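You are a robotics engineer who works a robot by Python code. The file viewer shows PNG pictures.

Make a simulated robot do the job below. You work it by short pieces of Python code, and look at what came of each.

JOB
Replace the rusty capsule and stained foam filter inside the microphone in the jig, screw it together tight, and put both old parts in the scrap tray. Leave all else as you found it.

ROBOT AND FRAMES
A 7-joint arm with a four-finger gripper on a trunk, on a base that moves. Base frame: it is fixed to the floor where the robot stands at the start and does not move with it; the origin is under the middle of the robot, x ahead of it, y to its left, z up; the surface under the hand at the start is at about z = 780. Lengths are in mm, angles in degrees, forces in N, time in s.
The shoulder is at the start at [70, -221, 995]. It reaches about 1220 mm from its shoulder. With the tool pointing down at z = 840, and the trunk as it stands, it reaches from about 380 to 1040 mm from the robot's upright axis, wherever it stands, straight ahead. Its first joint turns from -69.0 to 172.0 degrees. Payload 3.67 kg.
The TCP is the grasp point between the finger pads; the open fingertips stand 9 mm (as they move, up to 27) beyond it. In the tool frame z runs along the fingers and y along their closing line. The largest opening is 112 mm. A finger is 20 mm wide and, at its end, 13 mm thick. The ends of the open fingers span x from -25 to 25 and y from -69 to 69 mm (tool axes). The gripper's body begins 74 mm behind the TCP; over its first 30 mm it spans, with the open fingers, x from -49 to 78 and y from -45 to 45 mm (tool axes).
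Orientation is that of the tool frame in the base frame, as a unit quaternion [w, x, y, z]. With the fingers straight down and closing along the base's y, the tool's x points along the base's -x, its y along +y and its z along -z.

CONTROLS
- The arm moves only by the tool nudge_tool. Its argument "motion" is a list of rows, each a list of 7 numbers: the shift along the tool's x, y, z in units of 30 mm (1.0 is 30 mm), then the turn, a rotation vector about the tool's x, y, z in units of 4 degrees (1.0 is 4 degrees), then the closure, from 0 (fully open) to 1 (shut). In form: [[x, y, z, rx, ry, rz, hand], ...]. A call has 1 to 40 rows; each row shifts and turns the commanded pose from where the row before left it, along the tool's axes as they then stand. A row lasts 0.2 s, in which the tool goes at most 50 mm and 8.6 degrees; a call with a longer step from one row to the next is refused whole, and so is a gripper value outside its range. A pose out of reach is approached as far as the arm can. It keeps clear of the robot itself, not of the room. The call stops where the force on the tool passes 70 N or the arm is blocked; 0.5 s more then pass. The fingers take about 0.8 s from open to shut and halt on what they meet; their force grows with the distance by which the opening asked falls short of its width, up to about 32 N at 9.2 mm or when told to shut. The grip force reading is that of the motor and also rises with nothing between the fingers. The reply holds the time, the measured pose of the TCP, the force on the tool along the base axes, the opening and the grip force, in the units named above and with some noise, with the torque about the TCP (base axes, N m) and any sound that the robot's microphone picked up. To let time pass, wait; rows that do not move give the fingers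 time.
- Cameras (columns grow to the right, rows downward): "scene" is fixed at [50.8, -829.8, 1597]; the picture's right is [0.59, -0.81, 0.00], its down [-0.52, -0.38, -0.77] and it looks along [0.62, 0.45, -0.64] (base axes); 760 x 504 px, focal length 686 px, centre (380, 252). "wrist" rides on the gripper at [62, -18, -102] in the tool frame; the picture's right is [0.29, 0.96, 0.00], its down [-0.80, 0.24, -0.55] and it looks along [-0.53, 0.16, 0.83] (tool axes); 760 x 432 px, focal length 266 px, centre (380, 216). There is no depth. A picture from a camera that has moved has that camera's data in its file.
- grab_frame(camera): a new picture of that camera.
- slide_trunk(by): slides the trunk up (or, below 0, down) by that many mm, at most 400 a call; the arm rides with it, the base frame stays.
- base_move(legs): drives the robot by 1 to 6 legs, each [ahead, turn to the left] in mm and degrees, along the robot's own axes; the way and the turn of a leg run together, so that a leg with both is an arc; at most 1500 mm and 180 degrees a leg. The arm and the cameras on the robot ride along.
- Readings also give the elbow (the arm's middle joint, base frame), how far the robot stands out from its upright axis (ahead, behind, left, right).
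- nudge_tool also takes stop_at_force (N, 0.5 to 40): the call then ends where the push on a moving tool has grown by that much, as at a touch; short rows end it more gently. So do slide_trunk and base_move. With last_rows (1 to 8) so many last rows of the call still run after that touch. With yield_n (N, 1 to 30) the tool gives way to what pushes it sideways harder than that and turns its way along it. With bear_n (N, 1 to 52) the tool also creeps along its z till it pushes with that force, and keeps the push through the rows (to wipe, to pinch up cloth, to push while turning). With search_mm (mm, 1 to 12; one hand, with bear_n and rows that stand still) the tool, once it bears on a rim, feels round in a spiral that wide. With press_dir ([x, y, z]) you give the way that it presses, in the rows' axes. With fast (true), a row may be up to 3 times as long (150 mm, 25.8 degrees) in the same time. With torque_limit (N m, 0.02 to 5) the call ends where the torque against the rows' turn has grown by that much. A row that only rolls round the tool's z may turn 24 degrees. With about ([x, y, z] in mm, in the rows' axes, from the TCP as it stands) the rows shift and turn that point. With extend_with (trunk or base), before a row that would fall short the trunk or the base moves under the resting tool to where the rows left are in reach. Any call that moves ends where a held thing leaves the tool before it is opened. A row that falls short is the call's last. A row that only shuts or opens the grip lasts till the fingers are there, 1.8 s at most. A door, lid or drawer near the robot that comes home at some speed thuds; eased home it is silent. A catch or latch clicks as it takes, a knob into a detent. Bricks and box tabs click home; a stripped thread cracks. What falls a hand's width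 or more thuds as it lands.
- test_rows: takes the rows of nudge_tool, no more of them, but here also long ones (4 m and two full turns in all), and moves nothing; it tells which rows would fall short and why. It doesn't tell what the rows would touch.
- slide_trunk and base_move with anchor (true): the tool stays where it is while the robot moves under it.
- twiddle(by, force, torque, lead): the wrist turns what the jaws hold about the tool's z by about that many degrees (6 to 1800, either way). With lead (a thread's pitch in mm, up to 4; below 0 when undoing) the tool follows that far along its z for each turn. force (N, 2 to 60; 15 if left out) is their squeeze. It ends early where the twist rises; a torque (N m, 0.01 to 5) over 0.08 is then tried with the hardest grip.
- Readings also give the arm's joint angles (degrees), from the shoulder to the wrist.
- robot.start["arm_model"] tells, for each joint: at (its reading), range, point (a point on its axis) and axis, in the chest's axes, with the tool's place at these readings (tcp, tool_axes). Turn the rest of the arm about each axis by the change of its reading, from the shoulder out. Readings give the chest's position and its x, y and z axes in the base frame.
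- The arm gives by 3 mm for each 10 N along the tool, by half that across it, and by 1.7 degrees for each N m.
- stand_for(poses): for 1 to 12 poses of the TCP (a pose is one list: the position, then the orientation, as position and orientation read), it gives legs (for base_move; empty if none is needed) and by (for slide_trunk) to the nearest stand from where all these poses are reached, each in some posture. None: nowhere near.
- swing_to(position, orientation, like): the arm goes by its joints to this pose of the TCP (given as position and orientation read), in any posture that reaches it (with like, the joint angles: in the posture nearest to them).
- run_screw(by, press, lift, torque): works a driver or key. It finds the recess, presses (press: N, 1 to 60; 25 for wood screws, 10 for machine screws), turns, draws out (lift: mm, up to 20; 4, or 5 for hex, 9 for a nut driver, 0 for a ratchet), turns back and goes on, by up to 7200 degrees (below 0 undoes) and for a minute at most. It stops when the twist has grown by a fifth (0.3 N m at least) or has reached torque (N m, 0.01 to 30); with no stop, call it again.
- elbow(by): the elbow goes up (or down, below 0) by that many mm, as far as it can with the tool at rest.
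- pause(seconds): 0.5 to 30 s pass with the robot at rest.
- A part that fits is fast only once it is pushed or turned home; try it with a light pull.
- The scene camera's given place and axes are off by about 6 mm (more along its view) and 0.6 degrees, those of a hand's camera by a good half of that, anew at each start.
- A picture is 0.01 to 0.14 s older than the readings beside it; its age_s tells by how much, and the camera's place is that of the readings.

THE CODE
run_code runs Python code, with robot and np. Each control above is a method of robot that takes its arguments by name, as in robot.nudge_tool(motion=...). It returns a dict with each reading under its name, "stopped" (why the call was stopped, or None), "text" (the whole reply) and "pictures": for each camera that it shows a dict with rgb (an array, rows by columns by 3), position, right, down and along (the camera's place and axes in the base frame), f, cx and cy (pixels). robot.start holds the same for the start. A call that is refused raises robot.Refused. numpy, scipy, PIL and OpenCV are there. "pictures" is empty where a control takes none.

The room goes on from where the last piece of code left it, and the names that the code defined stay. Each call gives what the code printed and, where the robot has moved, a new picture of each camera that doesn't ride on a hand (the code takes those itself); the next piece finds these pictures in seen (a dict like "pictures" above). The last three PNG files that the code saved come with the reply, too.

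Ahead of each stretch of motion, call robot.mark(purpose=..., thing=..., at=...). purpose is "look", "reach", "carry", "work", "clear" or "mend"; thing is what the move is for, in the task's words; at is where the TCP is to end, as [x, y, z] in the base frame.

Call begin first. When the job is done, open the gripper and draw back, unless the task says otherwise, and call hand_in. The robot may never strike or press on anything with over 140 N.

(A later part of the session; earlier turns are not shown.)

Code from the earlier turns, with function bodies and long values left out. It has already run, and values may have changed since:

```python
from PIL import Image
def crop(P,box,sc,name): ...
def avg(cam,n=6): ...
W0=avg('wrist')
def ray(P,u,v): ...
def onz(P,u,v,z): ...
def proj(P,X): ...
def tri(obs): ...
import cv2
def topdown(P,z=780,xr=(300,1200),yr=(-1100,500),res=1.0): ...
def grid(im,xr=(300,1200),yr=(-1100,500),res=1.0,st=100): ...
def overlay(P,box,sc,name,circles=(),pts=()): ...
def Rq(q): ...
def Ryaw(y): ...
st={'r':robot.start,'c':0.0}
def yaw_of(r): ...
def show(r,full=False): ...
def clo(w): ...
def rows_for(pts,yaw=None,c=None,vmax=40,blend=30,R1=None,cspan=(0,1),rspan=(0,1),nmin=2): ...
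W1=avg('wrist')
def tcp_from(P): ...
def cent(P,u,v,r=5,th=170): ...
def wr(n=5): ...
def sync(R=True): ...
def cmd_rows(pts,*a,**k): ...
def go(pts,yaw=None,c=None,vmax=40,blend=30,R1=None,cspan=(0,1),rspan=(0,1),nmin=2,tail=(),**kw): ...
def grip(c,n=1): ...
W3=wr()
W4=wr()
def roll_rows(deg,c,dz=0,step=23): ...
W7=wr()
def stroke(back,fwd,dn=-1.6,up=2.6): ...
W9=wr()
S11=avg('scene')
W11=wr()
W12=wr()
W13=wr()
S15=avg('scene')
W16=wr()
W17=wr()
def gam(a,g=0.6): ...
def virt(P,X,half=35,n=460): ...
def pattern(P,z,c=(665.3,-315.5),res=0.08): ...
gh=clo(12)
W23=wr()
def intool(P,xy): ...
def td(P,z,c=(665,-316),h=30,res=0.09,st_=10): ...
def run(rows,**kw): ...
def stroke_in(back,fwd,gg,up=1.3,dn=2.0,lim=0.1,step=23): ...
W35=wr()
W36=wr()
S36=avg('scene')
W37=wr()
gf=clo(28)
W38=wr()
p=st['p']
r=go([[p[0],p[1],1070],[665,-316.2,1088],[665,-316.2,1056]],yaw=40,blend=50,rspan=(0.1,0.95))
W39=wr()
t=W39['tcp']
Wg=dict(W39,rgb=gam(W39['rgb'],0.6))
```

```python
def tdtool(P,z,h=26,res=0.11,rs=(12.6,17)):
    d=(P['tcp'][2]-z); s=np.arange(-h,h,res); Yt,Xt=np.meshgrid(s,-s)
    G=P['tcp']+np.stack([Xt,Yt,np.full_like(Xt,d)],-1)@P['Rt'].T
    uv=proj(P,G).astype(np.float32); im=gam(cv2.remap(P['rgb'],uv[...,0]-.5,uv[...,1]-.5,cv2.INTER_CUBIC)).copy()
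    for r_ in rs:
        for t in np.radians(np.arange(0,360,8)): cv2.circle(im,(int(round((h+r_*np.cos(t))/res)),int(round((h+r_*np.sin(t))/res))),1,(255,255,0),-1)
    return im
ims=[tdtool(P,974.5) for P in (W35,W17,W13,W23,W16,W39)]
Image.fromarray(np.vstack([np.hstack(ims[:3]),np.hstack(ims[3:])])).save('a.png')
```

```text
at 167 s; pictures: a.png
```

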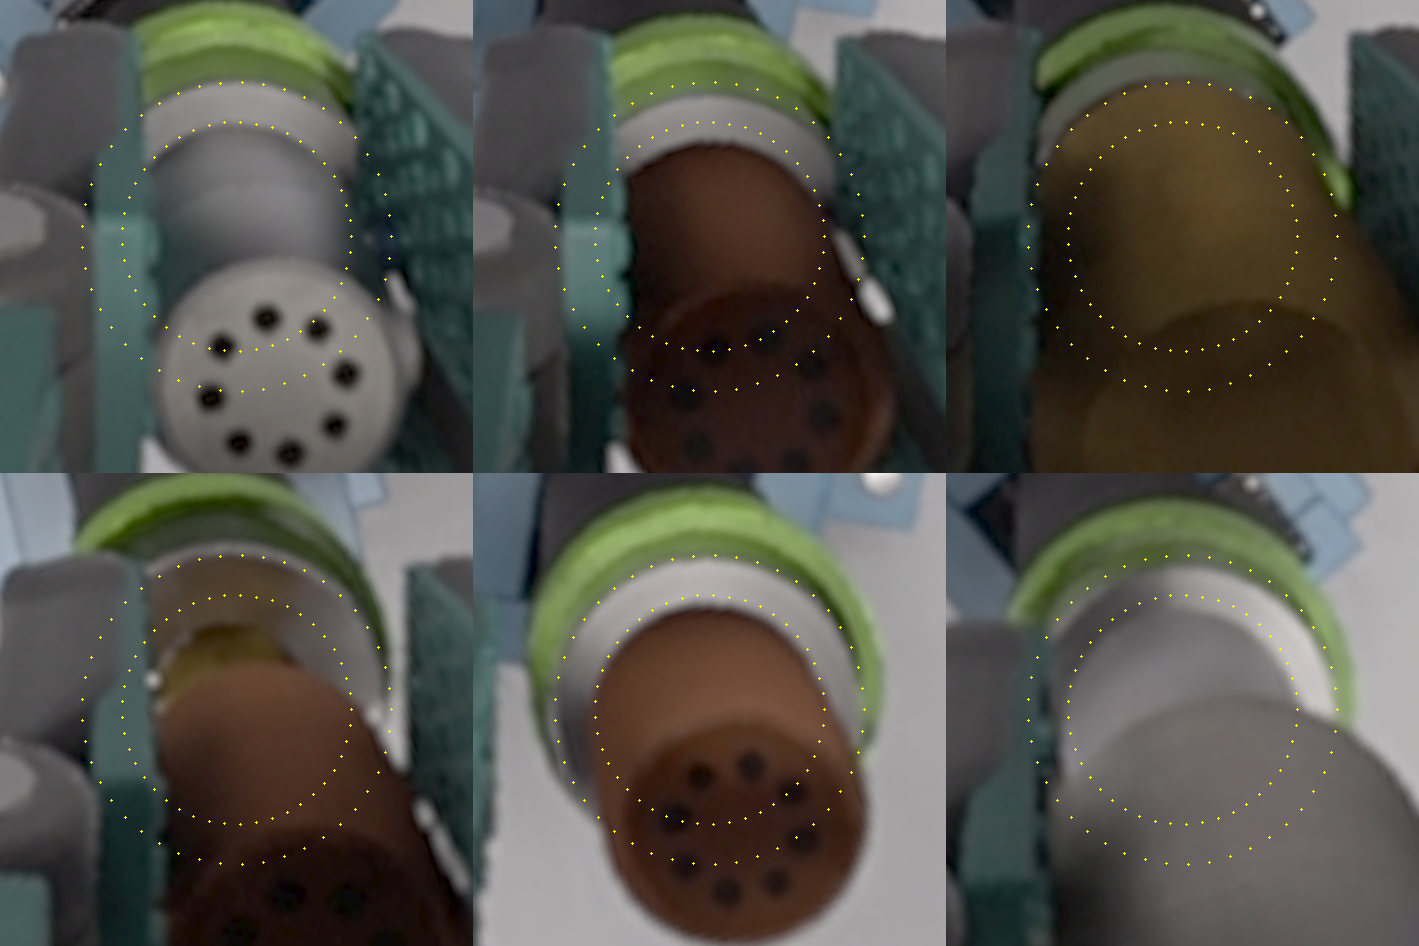

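```python
q=st['p']+st['R'].apply([-1.2,-0.5,0])
r=go([[q[0],q[1],1045],[q[0],q[1],1004]],vmax=3.5,blend=2,stop_at_force=3)
W40=wr()
Image.fromarray(gam(np.hstack([W13['rgb'][80:260,310:450],W40['rgb'][80:260,310:450]]),0.5)).resize((1400,900),Image.BICUBIC).save('a.png')
```

```text
t 170.3 pos [666.2, -314.8, 1010.9] ypr [40.13  0.15  0.07] F [-0.2, 0.3, 1.7] T [-0.04, 0.01, -0.03] w 31.7 g 10.5 J [134.9, 56.0, 59.8, 107.9, -65.0, -91.2, 5.6] stop stopped in row 16: the force on the tool changed by as much as was asked; the commanded pose now lies on the row's line, as far along as the tool got ["joints allow a turn about the tool's z of: [240.0, -180.0]", "stopped in row 16: the force on the tool changed by as much as was asked; the commanded pose now lies on the row's line, as far along as the tool got"]
   cmd [ 666.24 -315.81 1010.94] err [-0.04  1.01 -0.04]
at 170 s; pictures: scene, a.png
```

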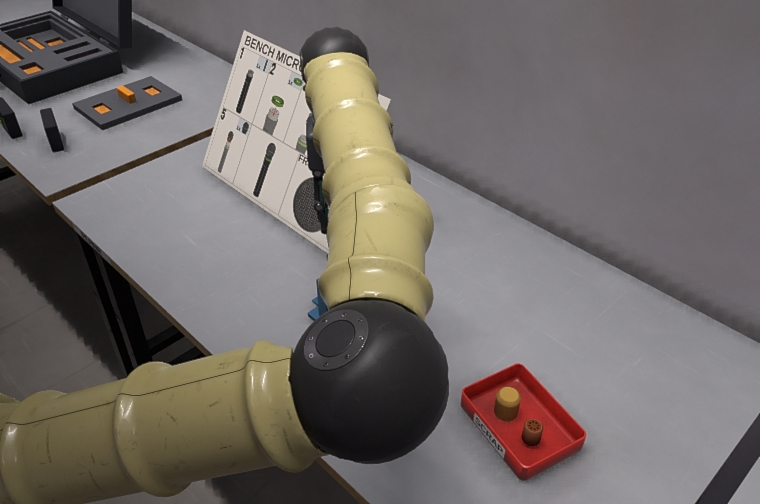

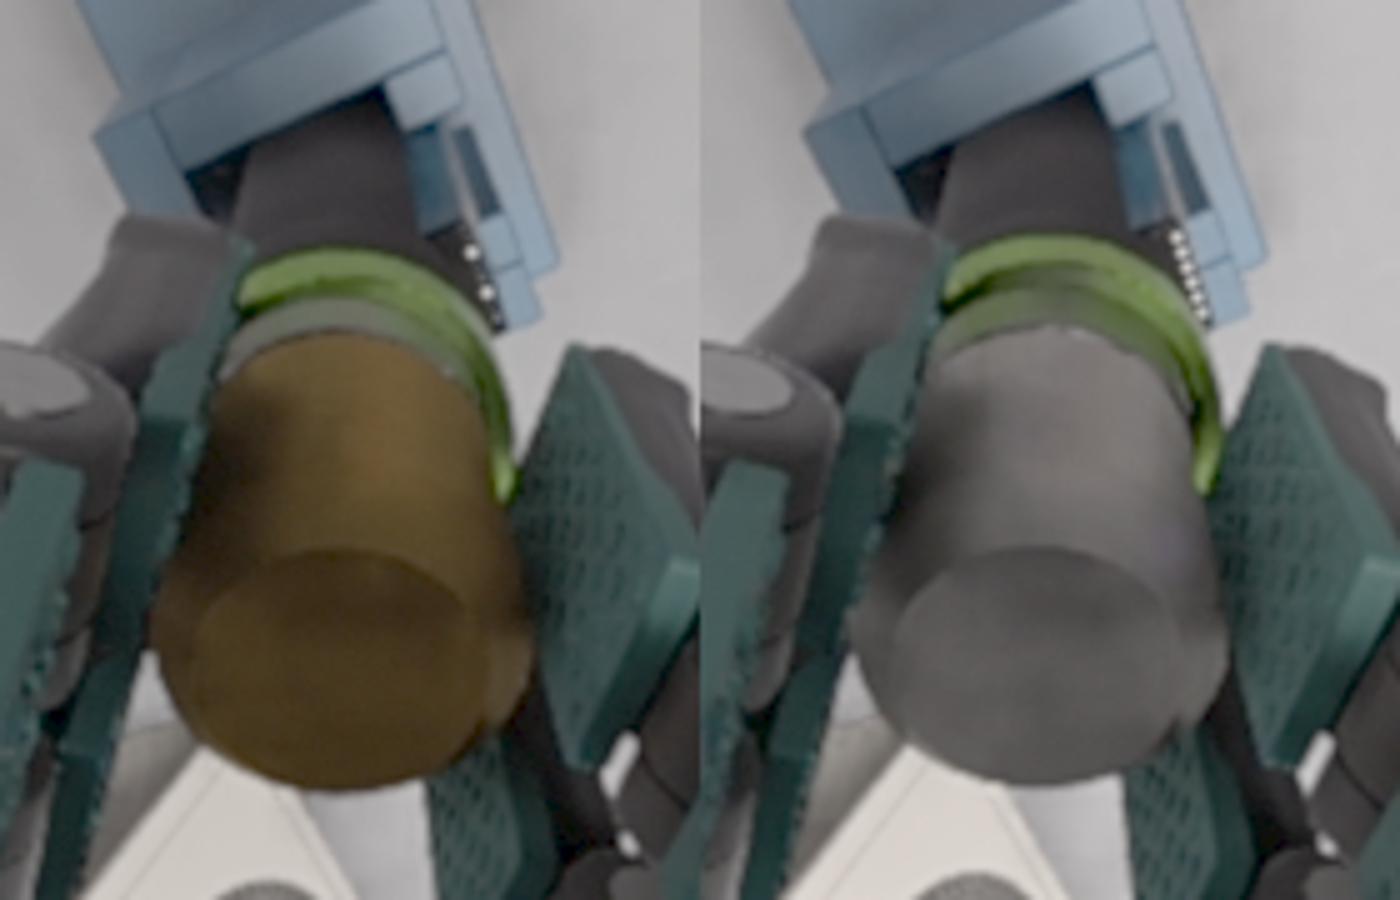

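```python
robot.mark(purpose='work',thing='new foam filter (press home)',at=[666.2,-315,1009])
r=go([st['p']+np.array([0,0,-2.5])],tail=[gf,gf])
W41=wr()
Image.fromarray(gam(np.hstack([W13['rgb'][80:260,310:450],W41['rgb'][80:260,310:450]]),0.5)).resize((1400,900),Image.BICUBIC).save('a.png')
```

```text
t 171.2 pos [666.6, -314.9, 1010.9] ypr [40.24  0.04  0.11] F [-0.3, -0.1, 5.6] T [0.01, 0.07, -0.01] w 31.7 g 11.2 J [134.8, 55.9, 59.8, 107.8, -65.0, -91.2, 5.4] stop None ['mean force: [-0.97, -0.1, 5.74]', "joints allow a turn about the tool's z of: [240.0, -180.0]"]
   cmd [ 666.24 -315.81 1008.44] err [0.36 0.91 2.46]
at 171 s; pictures: scene, a.png
```

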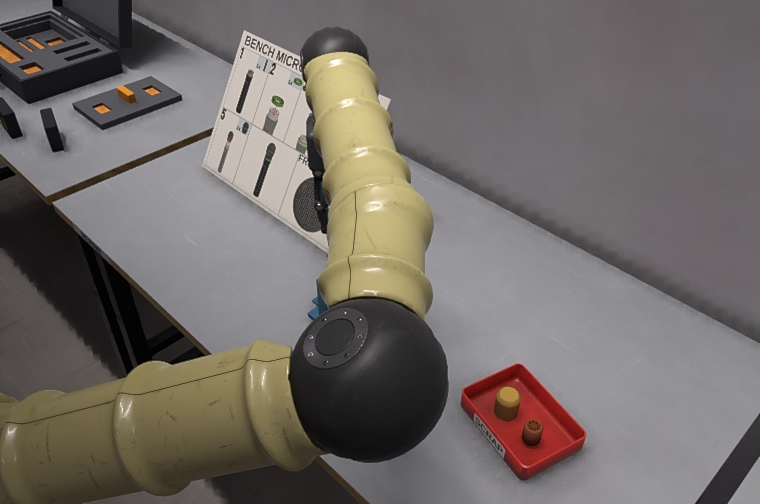

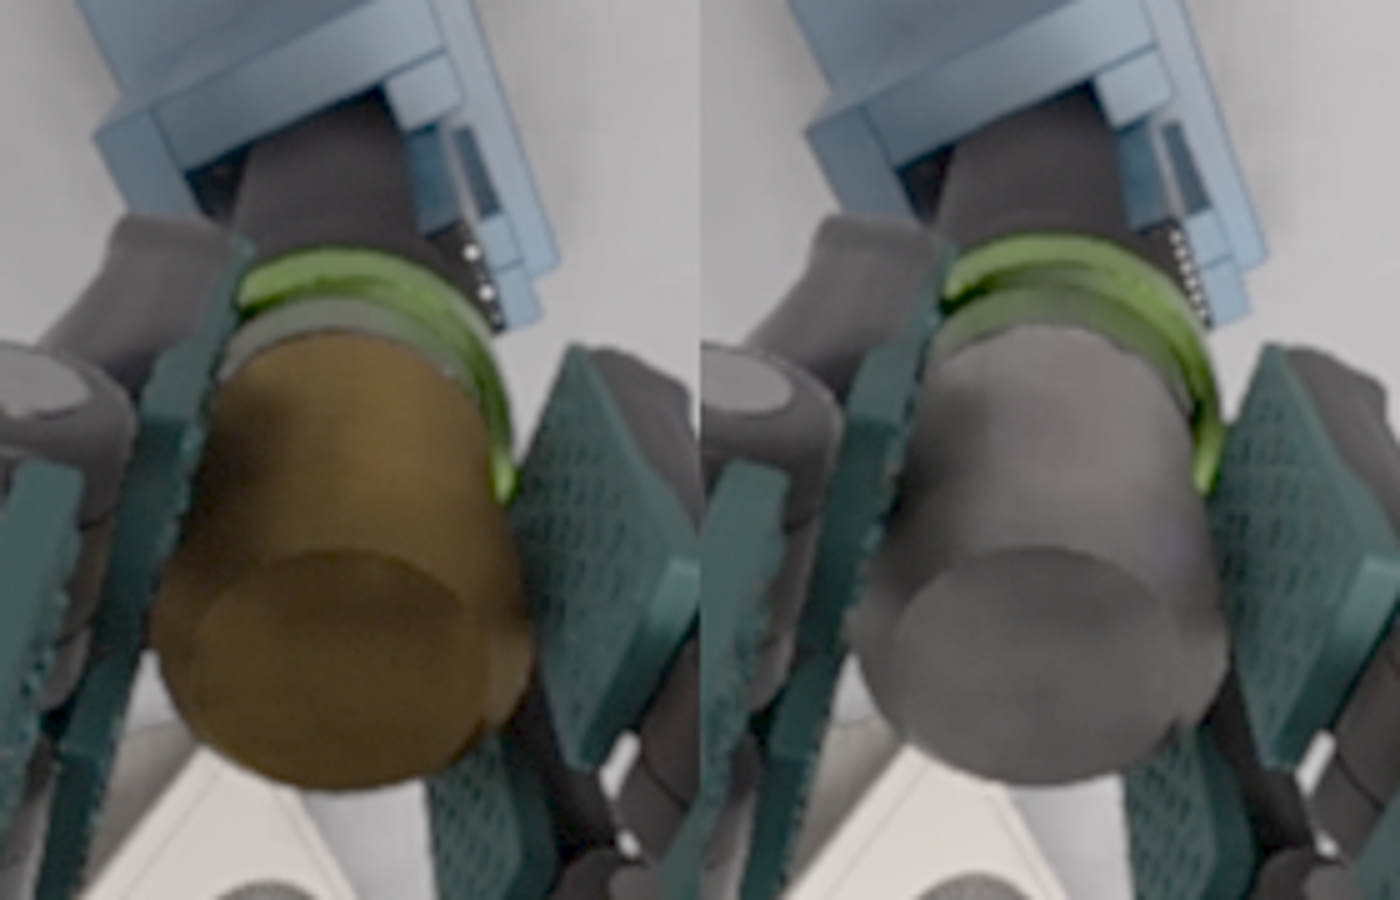

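```python
robot.mark(purpose='clear',thing='new foam filter',at=[666.2,-315.8,1065])
run([[0,0,-2/30,0,0,0,gf],[0,0,0,0,0,0,clo(46)]])
robot.mark(purpose='reach',thing='microphone grille',at=[578.5,-439.2,825])
r=go([[666.2,-315.8,1082],[578.6,-440,1070],[578.6,-440,880]],yaw=40,c=clo(68),cspan=(0.1,0.8),blend=32); print(r['elbow'])
W42=wr(); S42=avg('scene')
overlay(W42,(310,60,450,220),6,'a.png',[(578.5,-439.2,z,r) for z,r in ((814,24.5),(780,19))])
Image.fromarray(np.hstack([S11['rgb'][190:270,310:375],S42['rgb'][190:270,310:375]])).resize((1300,800),Image.BICUBIC).save('b.png')
```

```text
t 172.0 pos [666.2, -315.2, 1010.4] ypr [40.24  0.04  0.11] F [0.2, 0.4, -0.1] T [0.0, -0.01, -0.01] w 46.1 g 0.1 J [134.9, 56.0, 59.7, 107.9, -64.9, -91.2, 5.5] stop None ["joints allow a turn about the tool's z of: [240.0, -180.0]"]
   cmd [ 666.24 -315.81 1010.44] err [-0.04  0.61 -0.04]
t 174.7 pos [577.6, -439.5, 879.3] ypr [40.24  0.01  0.36] F [0.2, -0.6, -0.5] T [0.05, 0.03, -0.01] w 67.9 g 0.0 J [134.6, 77.1, 53.1, 120.2, -78.4, -91.2, 0.0] stop None ["joints allow a turn about the tool's z of: [170.0, -170.0]"]
   cmd [ 578.6 -440.   880. ] err [-1.   0.5 -0.7]
[187.4, -721.4, 1080.9]
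at 175 s; pictures: scene, a.png, b.png
```

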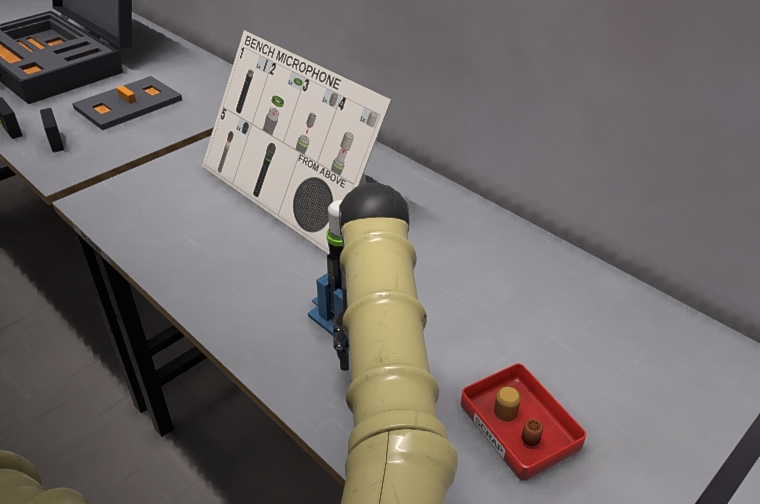

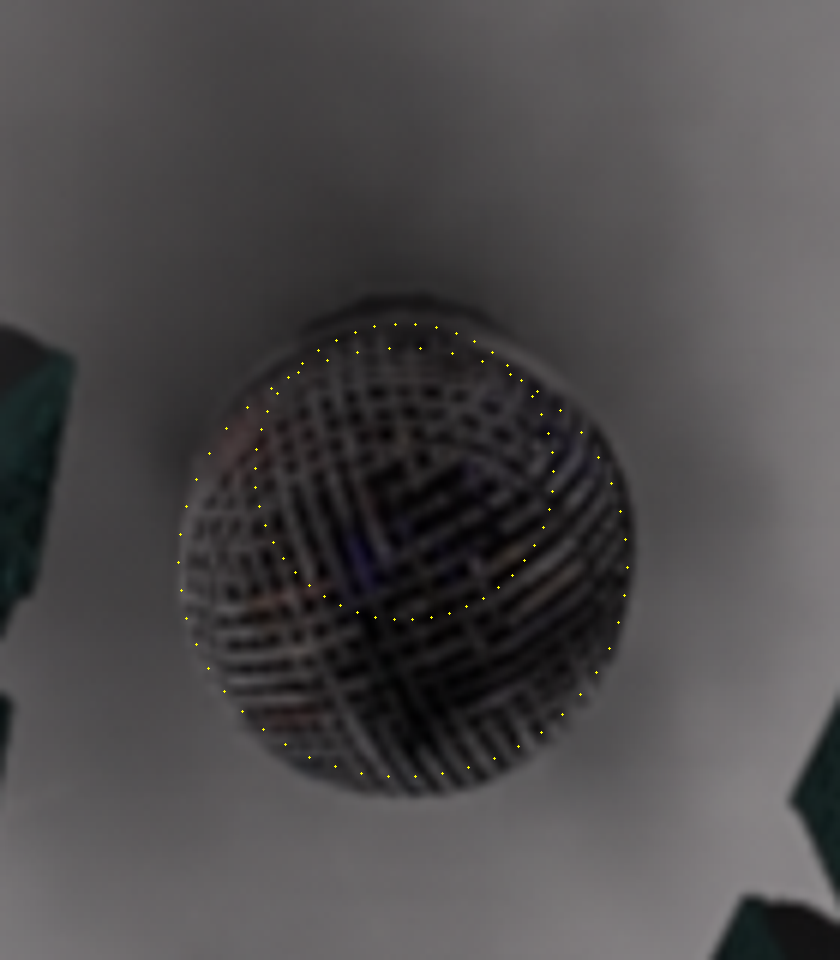

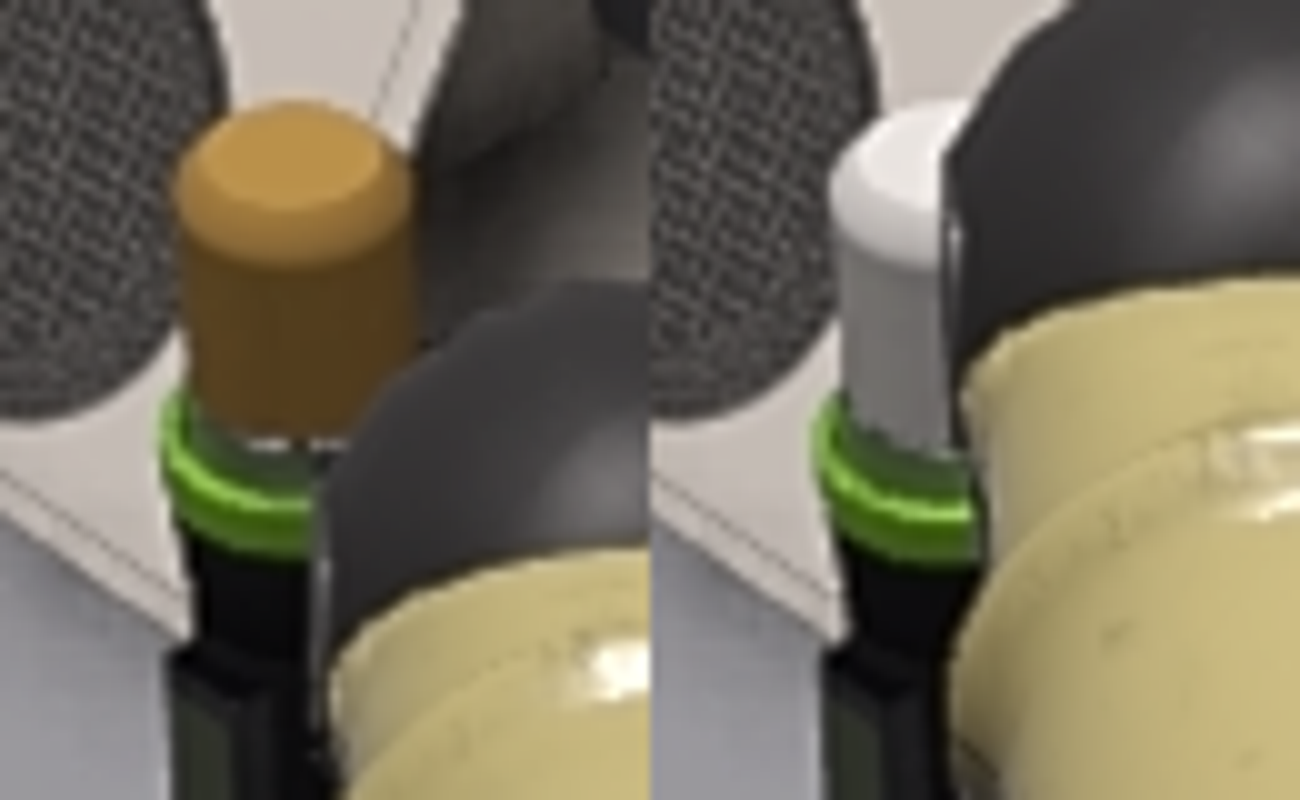

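```python
ims=[tdtool(P,z,h=36,res=0.155,rs=(25,)) for P,z in ((W3,997.5),(W7,W7['tcp'][2]-12),(W11,812.5),(W42,812.5))]+[tdtool(P,780,h=36,res=0.155,rs=(19.5,)) for P in (W11,W42)]
Image.fromarray(np.vstack([np.hstack(ims[:3]),np.hstack(ims[3:])])).save('a.png')
```

```text
at 175 s; pictures: a.png
```

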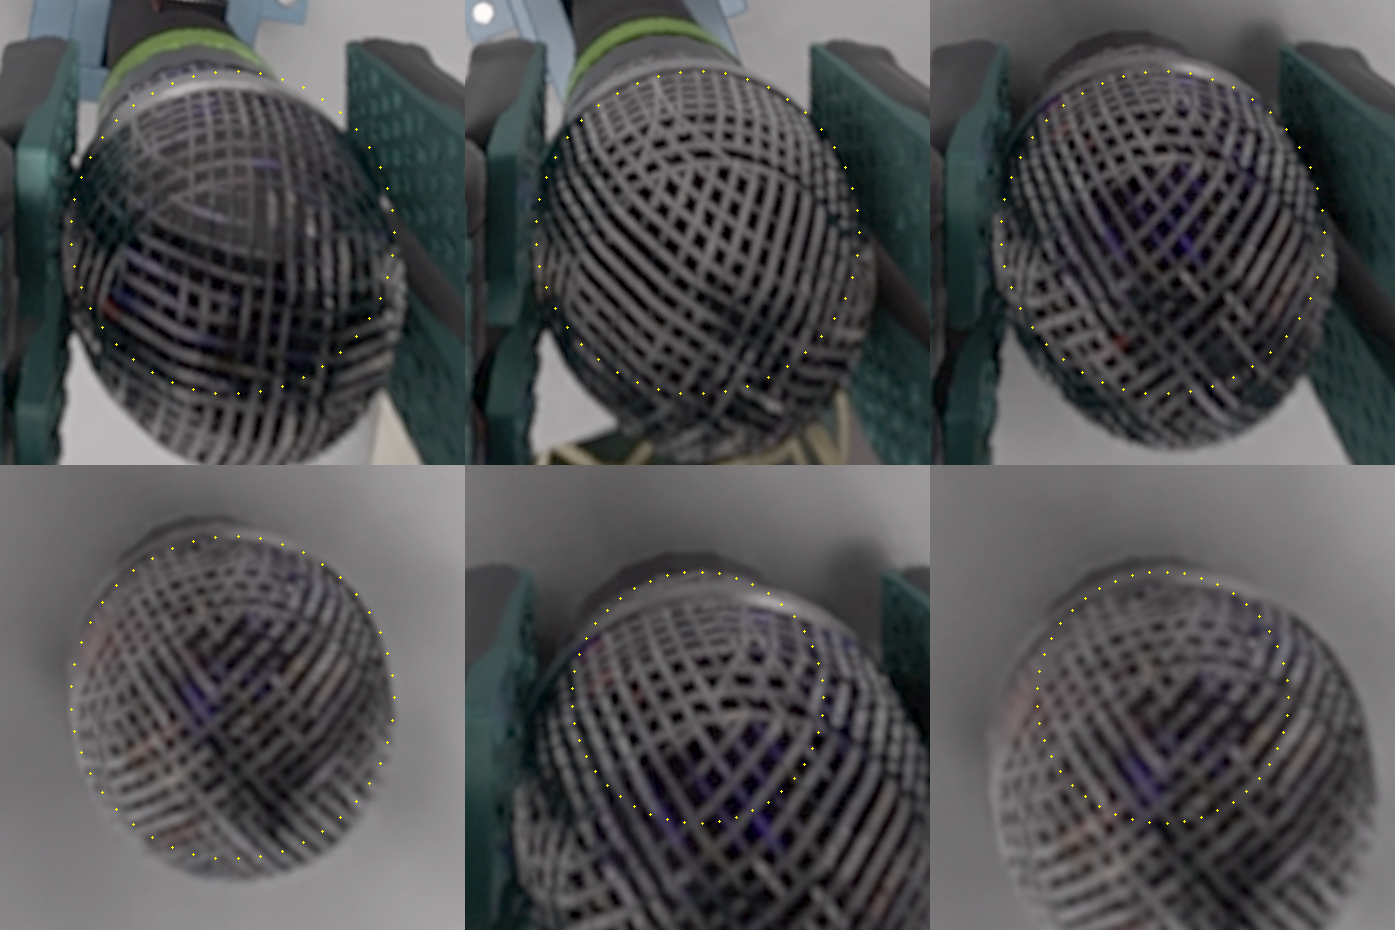

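```python
q=st['p']+st['R'].apply([2.0,-0.1,0])
r=go([[q[0],q[1],825]],c=clo(58),vmax=20)
W43=wr()
ims=[tdtool(W43,812.5,h=36,res=0.11,rs=(25,)),tdtool(W43,780,h=36,res=0.11,rs=(19.5,))]
Image.fromarray(np.hstack(ims)).save('a.png')
```

```text
t 176.0 pos [578.3, -440.8, 823.1] ypr [40.13 -0.07  0.15] F [0.4, -0.8, -0.5] T [0.0, 0.0, 0.02] w 59.5 g 0.2 J [131.7, 77.6, 49.8, 121.3, -82.6, -86.3, 0.2] stop None ["joints allow a turn about the tool's z of: [170.0, -170.0]"]
   cmd [ 577.13 -441.36  825.  ] err [ 1.17  0.56 -1.9 ]
at 176 s; pictures: scene, a.png
```

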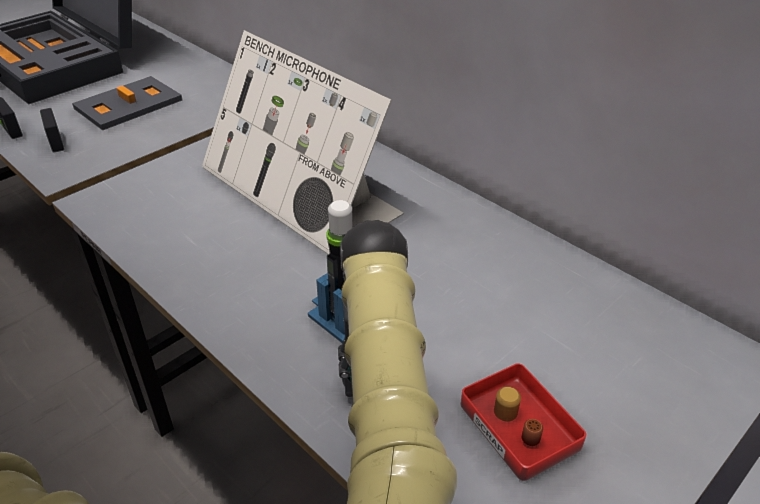

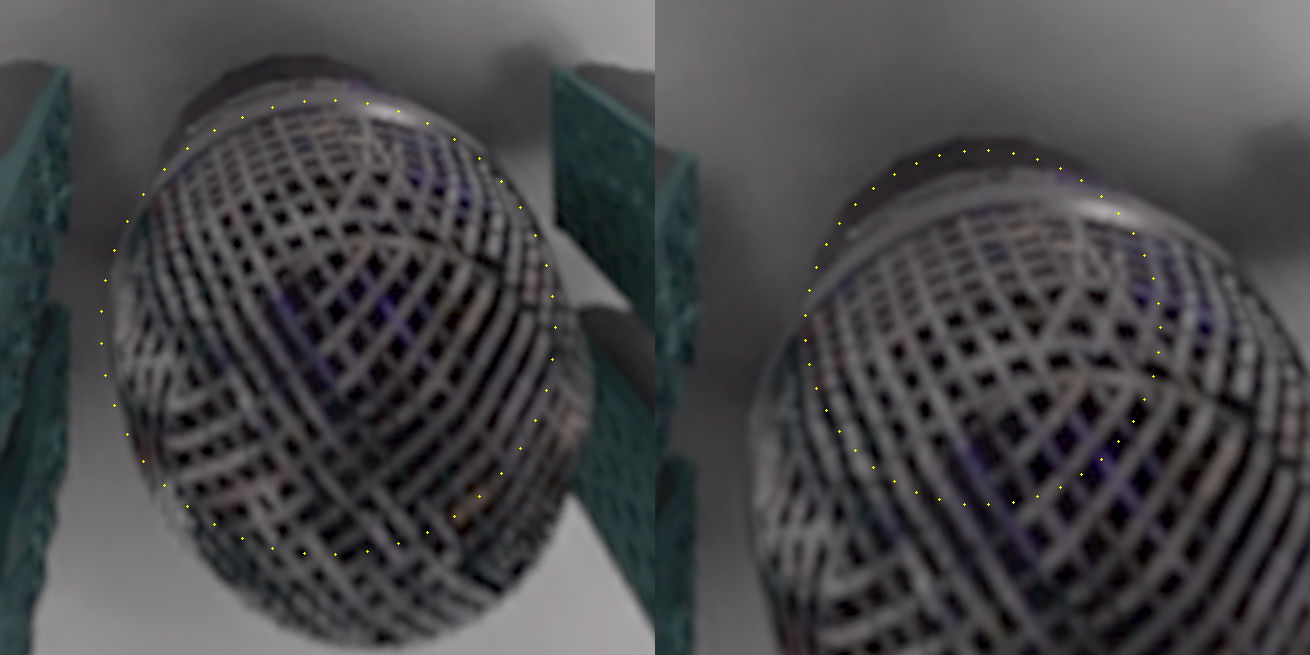

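```python
g=clo(40); o=clo(60)
r=go([st['p']+st['R'].apply([1.4,1.5,0])],c=clo(53),tail=[g,g])
W44=wr(); zg=W44['tcp'][2]-780
p=st['p']
robot.mark(purpose='carry',thing='microphone grille',at=[665.8,-315.8,1012])
r=go([[p[0],p[1],1085],[665.6,-316,1104],[665.6,-316,1072]],yaw=155,blend=50,rspan=(0.1,1.0))
W45=wr()
ims=[tdtool(W44,780,h=36,res=0.155,rs=(19.5,)),tdtool(W45,W45['tcp'][2]-zg,h=36,res=0.155,rs=(19.5,)),tdtool(W45,974.5,h=36,res=0.155,rs=(17,))]
Image.fromarray(np.hstack(ims)).save('a.png'); crop(gam(W45['rgb']),(310,60,450,260),5,'b.png')
```

```text
t 177.1 pos [575.7, -440.6, 823.4] ypr [40.13 -0.03  0.25] F [0.6, -0.5, -0.1] T [0.01, -0.04, 0.01] w 47.1 g 20.0 J [131.8, 78.0, 49.8, 121.5, -82.6, -86.4, 0.2] stop None ['mean force: [0.23, -0.12, 0.08]', "joints allow a turn about the tool's z of: [170.0, -170.0]"]
   cmd [ 575.1  -441.11  825.  ] err [ 0.6   0.51 -1.6 ]
t 181.3 pos [666.7, -316.0, 1071.4] ypr [155.18   0.17   0.27] F [-0.6, -0.5, 0.2] T [-0.01, -0.02, -0.01] w 47.1 g 20.0 J [132.9, 55.7, 68.4, 104.0, -63.7, -98.7, -109.3] stop None ["joints allow a turn about the tool's z of: [350.0, -60.0]"]
   cmd [ 665.6 -316.  1072. ] err [ 1.1  0.  -0.6]
at 181 s; pictures: scene, a.png, b.png
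```

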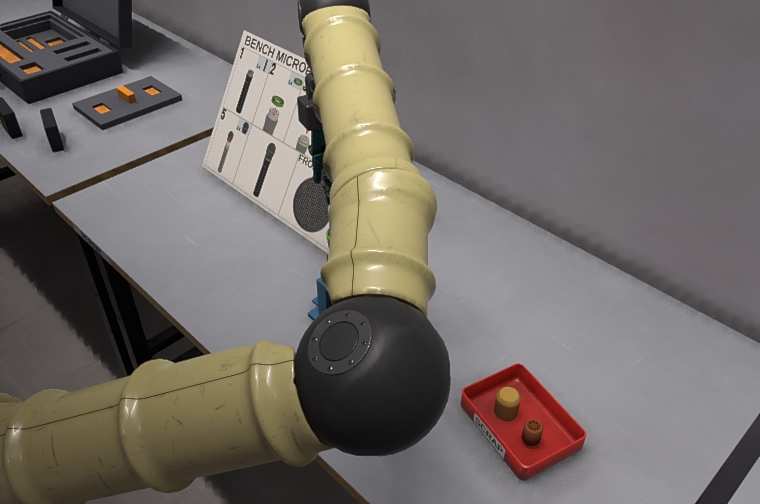

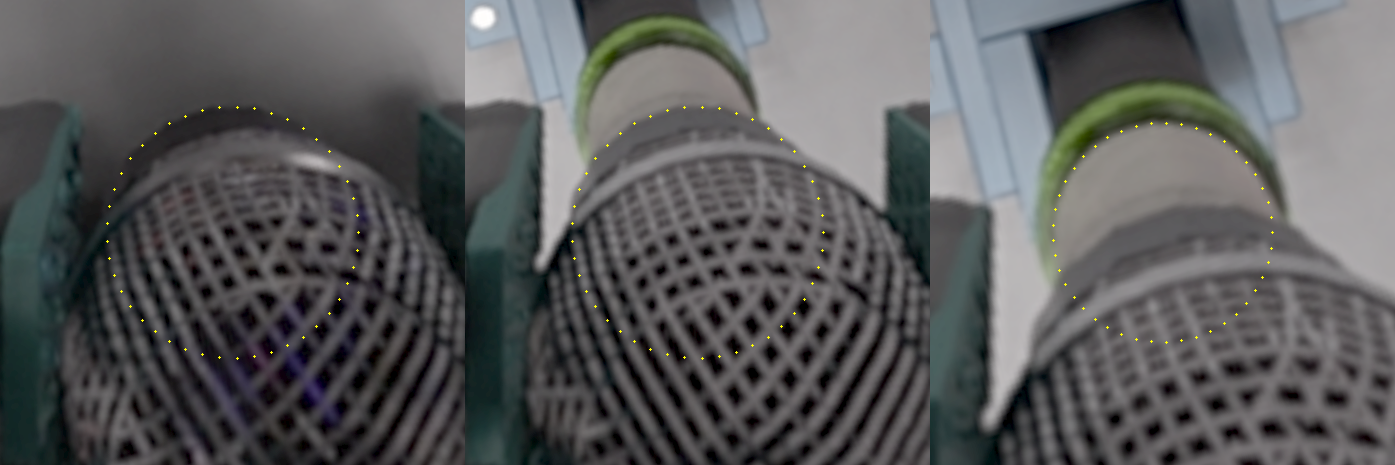

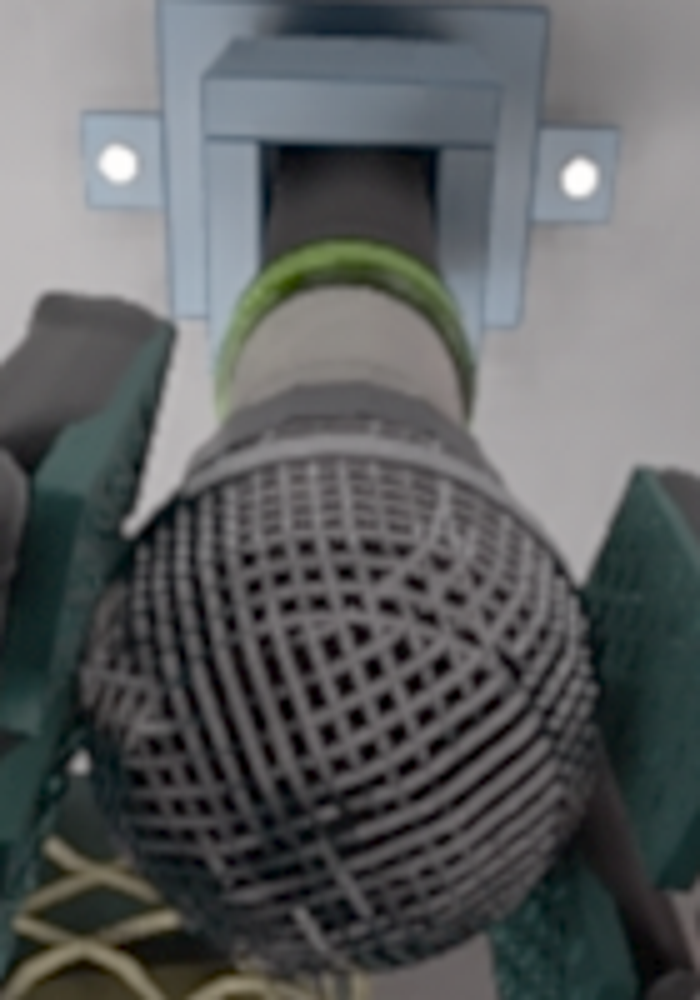

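```python
p=st['p']
r=go([[p[0]+0.3,p[1],1005]],vmax=4,stop_at_force=3)
W46=wr()
Image.fromarray(gam(np.hstack([W9['rgb'][80:260,310:450],W46['rgb'][80:260,310:450]]))).resize((1400,900),Image.BICUBIC).save('a.png')
```

```text
t 185.3 pos [665.6, -316.0, 1013.2] ypr [155.18   0.2    0.16] F [-0.5, -0.8, -1.8] T [-0.1, -0.01, 0.05] w 47.1 g 19.8 J [130.2, 57.4, 66.5, 107.8, -66.8, -94.4, -108.2] stop stopped in row 18: the force on the tool changed by as much as was asked; the commanded pose now lies on the row's line, as far along as the tool got ["joints allow a turn about the tool's z of: [350.0, -60.0]", "stopped in row 18: the force on the tool changed by as much as was asked; the commanded pose now lies on the row's line, as far along as the tool got"]
   cmd [ 665.86 -316.   1013.28] err [-0.26  0.   -0.08]
at 185 s; pictures: scene, a.png
```

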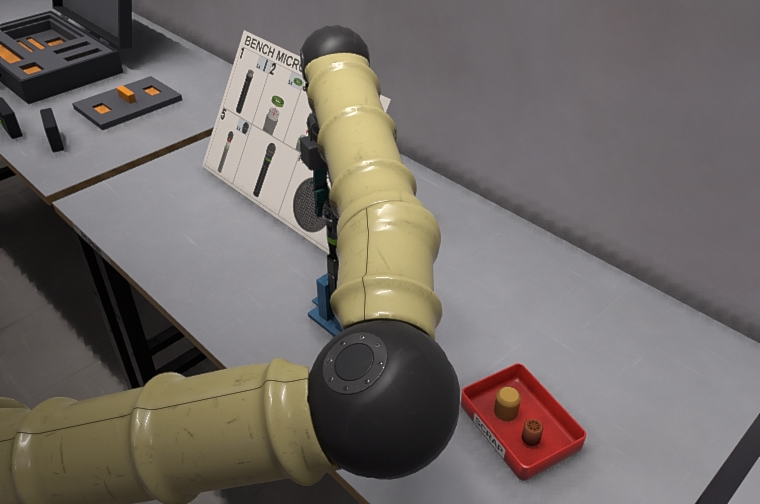

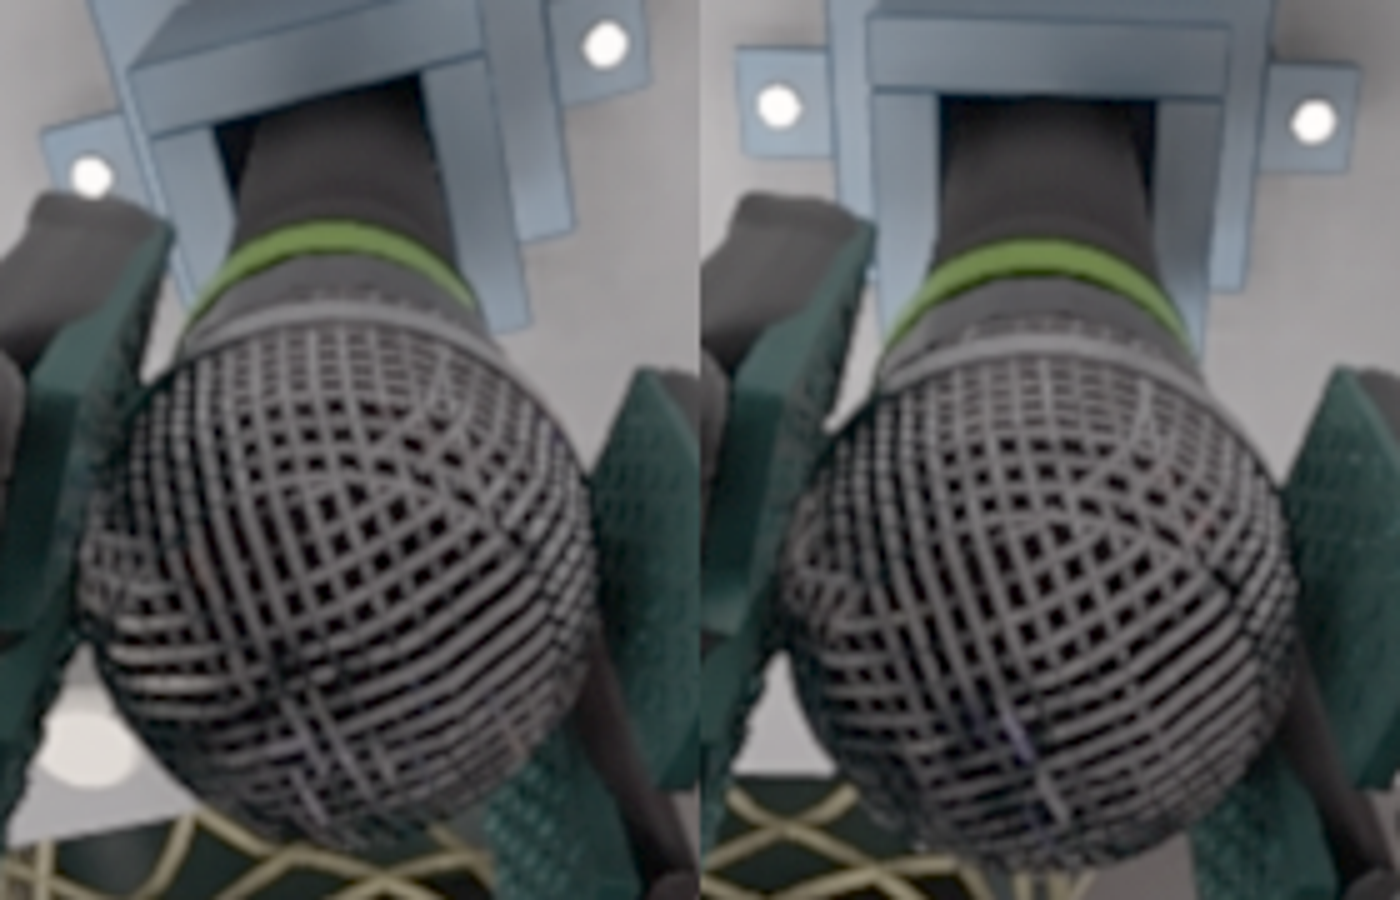

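```python
robot.mark(purpose='work',thing='microphone grille (screw on)',at=[665.6,-316,1009])
y0=yaw_of(st['r'])[0]
r=run([[0,0,1.6/30,0,0,0,g]]+roll_rows(265,g,dz=-0.9),torque_limit=0.15)
tg=(y0-yaw_of(r)[0])%360; print('total',tg)
if not r['stopped']:
    for fw,gg,stp in ((260,g,23),(260,g,23),(260,clo(43),20),(260,clo(43),12)):
        r,d=stroke_in(260,fw,gg,step=stp,lim=0.13); tg+=d; print('total',tg)
        if r['stopped']: break
W47=wr(); S47=avg('scene')
Image.fromarray(gam(np.hstack([W3['rgb'][80:260,310:450],W47['rgb'][80:260,310:450]]))).resize((1400,900),Image.BICUBIC).save('a.png')
```

```text
t 188.6 pos [666.8, -315.0, 1010.6] ypr [-110.04    0.04    0.25] F [0.3, 0.0, 4.6] T [-0.02, -0.11, 0.02] w 47.1 g 19.1 J [154.1, 43.7, 31.1, 107.7, -51.3, -75.4, 145.7] stop None ["joints allow a turn about the tool's z of: [90.0, -330.0]"]
   cmd [ 665.86 -316.   1010.78] err [ 0.94  1.   -0.18]
total 265.22238915005147
t 192.8 pos [666.8, -316.5, 1009.8] ypr [150.45   0.    -0.  ] F [0.1, 0.0, 1.0] T [-0.05, -0.01, 0.06] w 47.5 g 19.9 J [130.3, 57.3, 66.1, 107.9, -66.8, -94.2, -103.5] stop None ["joints allow a turn about the tool's z of: [350.0, -70.0]"]
   cmd [ 665.86 -316.   1012.08] err [ 0.94 -0.5  -2.28]
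t 195.8 pos [666.4, -315.5, 1009.5] ypr [-110.04   -0.19    0.13] F [0.3, 0.5, 3.6] T [0.01, -0.15, 0.04] w 47.2 g 19.9 J [153.7, 44.3, 31.7, 108.0, -52.1, -75.7, 146.3] stop None ["joints allow a turn about the tool's z of: [90.0, -330.0]"]
   cmd [ 665.86 -316.   1010.08] err [ 0.54  0.5  -0.58]
total 525.7208612784054
t 199.9 pos [666.4, -315.2, 1009.5] ypr [150.57   0.19   0.17] F [-0.3, -0.2, -0.2] T [-0.05, 0.02, 0.02] w 46.4 g 16.1 J [130.4, 57.2, 65.9, 107.8, -66.7, -94.1, -103.7] stop None ["joints allow a turn about the tool's z of: [350.0, -70.0]"]
   cmd [ 665.86 -316.   1011.38] err [ 0.54  0.8  -1.88]
t 203.0 pos [666.9, -315.8, 1009.1] ypr [-109.79   -0.09    0.07] F [0.2, 0.4, 4.0] T [0.04, -0.08, 0.0] w 46.1 g 19.4 J [153.5, 44.5, 32.0, 108.0, -52.4, -75.9, 146.3] stop None ["joints allow a turn about the tool's z of: [90.0, -330.0]"]
   cmd [ 665.86 -316.   1009.38] err [ 1.04  0.2  -0.28]
total 786.0765271064845
t 207.1 pos [667.2, -315.8, 1009.4] ypr [150.34   0.08   0.14] F [0.2, -1.6, -0.6] T [0.0, 0.02, 0.01] w 46.7 g 9.5 J [129.9, 57.5, 66.5, 107.8, -66.9, -94.3, -103.5] stop None ["joints allow a turn about the tool's z of: [350.0, -70.0]"]
   cmd [ 665.86 -316.   1010.68] err [ 1.34  0.2  -1.28]
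t 210.3 pos [665.2, -316.3, 1006.5] ypr [-109.79   -0.09    0.07] F [0.1, -0.9, 4.7] T [-0.03, -0.08, -0.01] w 46.7 g 8.8 J [152.9, 45.2, 33.0, 108.2, -53.1, -76.4, 147.0] stop None ["joints allow a turn about the tool's z of: [90.0, -330.0]"]
   cmd [ 665.86 -316.   1008.68] err [-0.66 -0.3  -2.18]
total 1046.2107828394933
t 214.6 pos [666.9, -315.2, 1007.1] ypr [150.45   0.16   0.28] F [0.3, 0.4, 0.5] T [0.1, 0.02, 0.0] w 47.3 g 11.5 J [129.3, 57.7, 67.0, 108.1, -67.3, -94.3, -103.4] stop None ["joints allow a turn about the tool's z of: [350.0, -70.0]"]
   cmd [ 665.86 -316.   1009.98] err [ 1.04  0.8  -2.88]
t 216.1 pos [666.2, -314.3, 1006.1] ypr [111.03   0.09   0.48] F [-0.9, 3.1, 1.0] T [0.07, 0.08, -0.13] w 47.3 g 10.9 J [132.5, 56.9, 62.7, 108.2, -65.9, -92.1, -64.8] stop stopped in row 6: the torque grew by the amount asked; the commanded pose is now the measured one ["joints allow a turn about the tool's z of: [310.0, -110.0]", 'stopped in row 6: the torque grew by the amount asked; the commanded pose is now the measured one']
   cmd [ 665.86 -316.   1009.68] err [ 0.34  1.7  -3.58]
total 1085.6351226189754
at 216 s; pictures: scene, a.png
```

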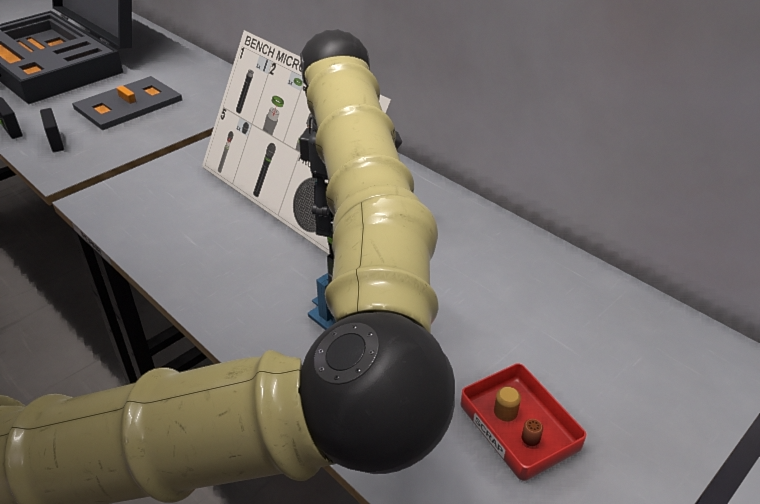

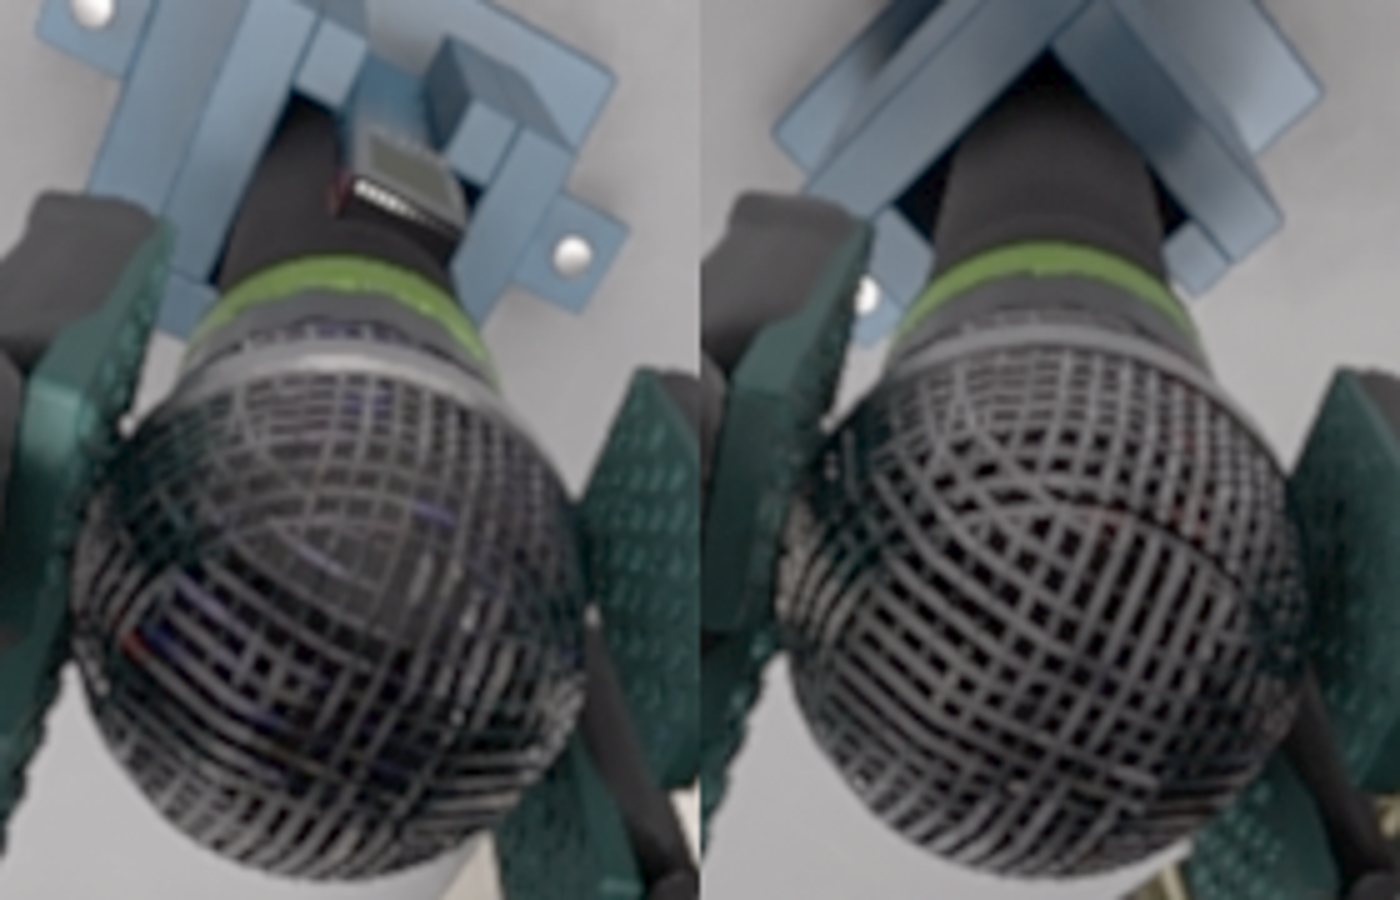

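```python
gH=clo(35)
r=run([[0,0,0,0,0,0.5/4,gH]]+[[0,0,0,0,0,1.5/4,gH]]*2)
tz=[r['ft_torque'][2]]
for i in range(10):
    if tz[-1]>=0.5 or r['stopped']: break
    r=run([[0,0,0,0,0,1.0/4,gH]]*2); tz.append(r['ft_torque'][2])
print(tz)
W48=wr()
Image.fromarray(gam(np.hstack([W47['rgb'][80:260,310:450],W48['rgb'][80:260,310:450]]))).resize((1400,900),Image.BICUBIC).save('a.png')
```

```text
t 216.9 pos [666.9, -316.1, 1006.6] ypr [108.23  -0.06   0.67] F [-0.1, 0.4, 1.2] T [0.03, -0.05, 0.01] w 47.3 g 30.2 J [132.9, 56.9, 62.3, 108.1, -65.8, -91.9, -62.1] stop None ["joints allow a turn about the tool's z of: [310.0, -110.0]"]
   cmd [ 666.2 -314.3 1006.1] err [ 0.7 -1.8  0.5]
t 217.6 pos [665.7, -316.0, 1006.3] ypr [106.51  -0.27   0.37] F [1.7, 0.4, 1.0] T [-0.12, -0.01, 0.08] w 47.3 g 30.2 J [133.2, 56.9, 62.0, 108.3, -66.0, -91.7, -60.3] stop None ["joints allow a turn about the tool's z of: [310.0, -110.0]"]
   cmd [ 666.2 -314.3 1006.1] err [-0.5 -1.7  0.2]
t 218.2 pos [666.2, -315.1, 1006.3] ypr [104.79   0.09   0.07] F [1.4, 2.5, 0.5] T [-0.07, 0.06, 0.27] w 47.3 g 30.2 J [133.3, 56.6, 61.6, 108.1, -65.8, -91.8, -58.7] stop None ["joints allow a turn about the tool's z of: [300.0, -110.0]"]
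   cmd [ 666.2 -314.3 1006.1] err [ 0.  -0.8  0.2]
t 218.8 pos [666.1, -315.1, 1006.3] ypr [102.91   0.02   0.16] F [-0.4, 2.4, 0.7] T [-0.01, -0.03, 0.4] w 47.3 g 30.3 J [133.6, 56.5, 61.3, 108.1, -65.7, -91.6, -56.7] stop None ["joints allow a turn about the tool's z of: [300.0, -120.0]"]
   cmd [ 666.2 -314.3 1006.1] err [-0.1 -0.8  0.2]
t 219.4 pos [666.0, -315.1, 1006.3] ypr [100.87   0.    -0.  ] F [1.0, 2.8, 1.1] T [-0.04, -0.02, 0.41] w 47.3 g 29.9 J [133.8, 56.4, 61.1, 108.2, -65.6, -91.5, -54.9] stop None ["joints allow a turn about the tool's z of: [300.0, -120.0]"]
   cmd [ 666.2 -314.3 1006.1] err [-0.2 -0.8  0.2]
t 220.0 pos [665.9, -315.1, 1006.3] ypr [98.92 -0.06  0.25] F [-0.3, 2.5, 1.2] T [-0.01, 0.08, 0.48] w 47.3 g 30.5 J [134.0, 56.4, 60.8, 108.2, -65.5, -91.3, -53.0] stop None ["joints allow a turn about the tool's z of: [300.0, -120.0]"]
   cmd [ 666.2 -314.3 1006.1] err [-0.3 -0.8  0.2]
t 220.6 pos [666.1, -315.2, 1006.3] ypr [97.29  0.02  0.32] F [-0.8, 1.2, 1.5] T [-0.06, 0.02, 0.55] w 47.3 g 30.7 J [134.1, 56.3, 60.5, 108.1, -65.3, -91.2, -51.5] stop None ["joints allow a turn about the tool's z of: [300.0, -120.0]"]
   cmd [ 666.2 -314.3 1006.1] err [-0.1 -0.9  0.2]
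[0.01, 0.08, 0.27, 0.4, 0.41, 0.48, 0.55]
at 221 s; pictures: scene, a.png
```

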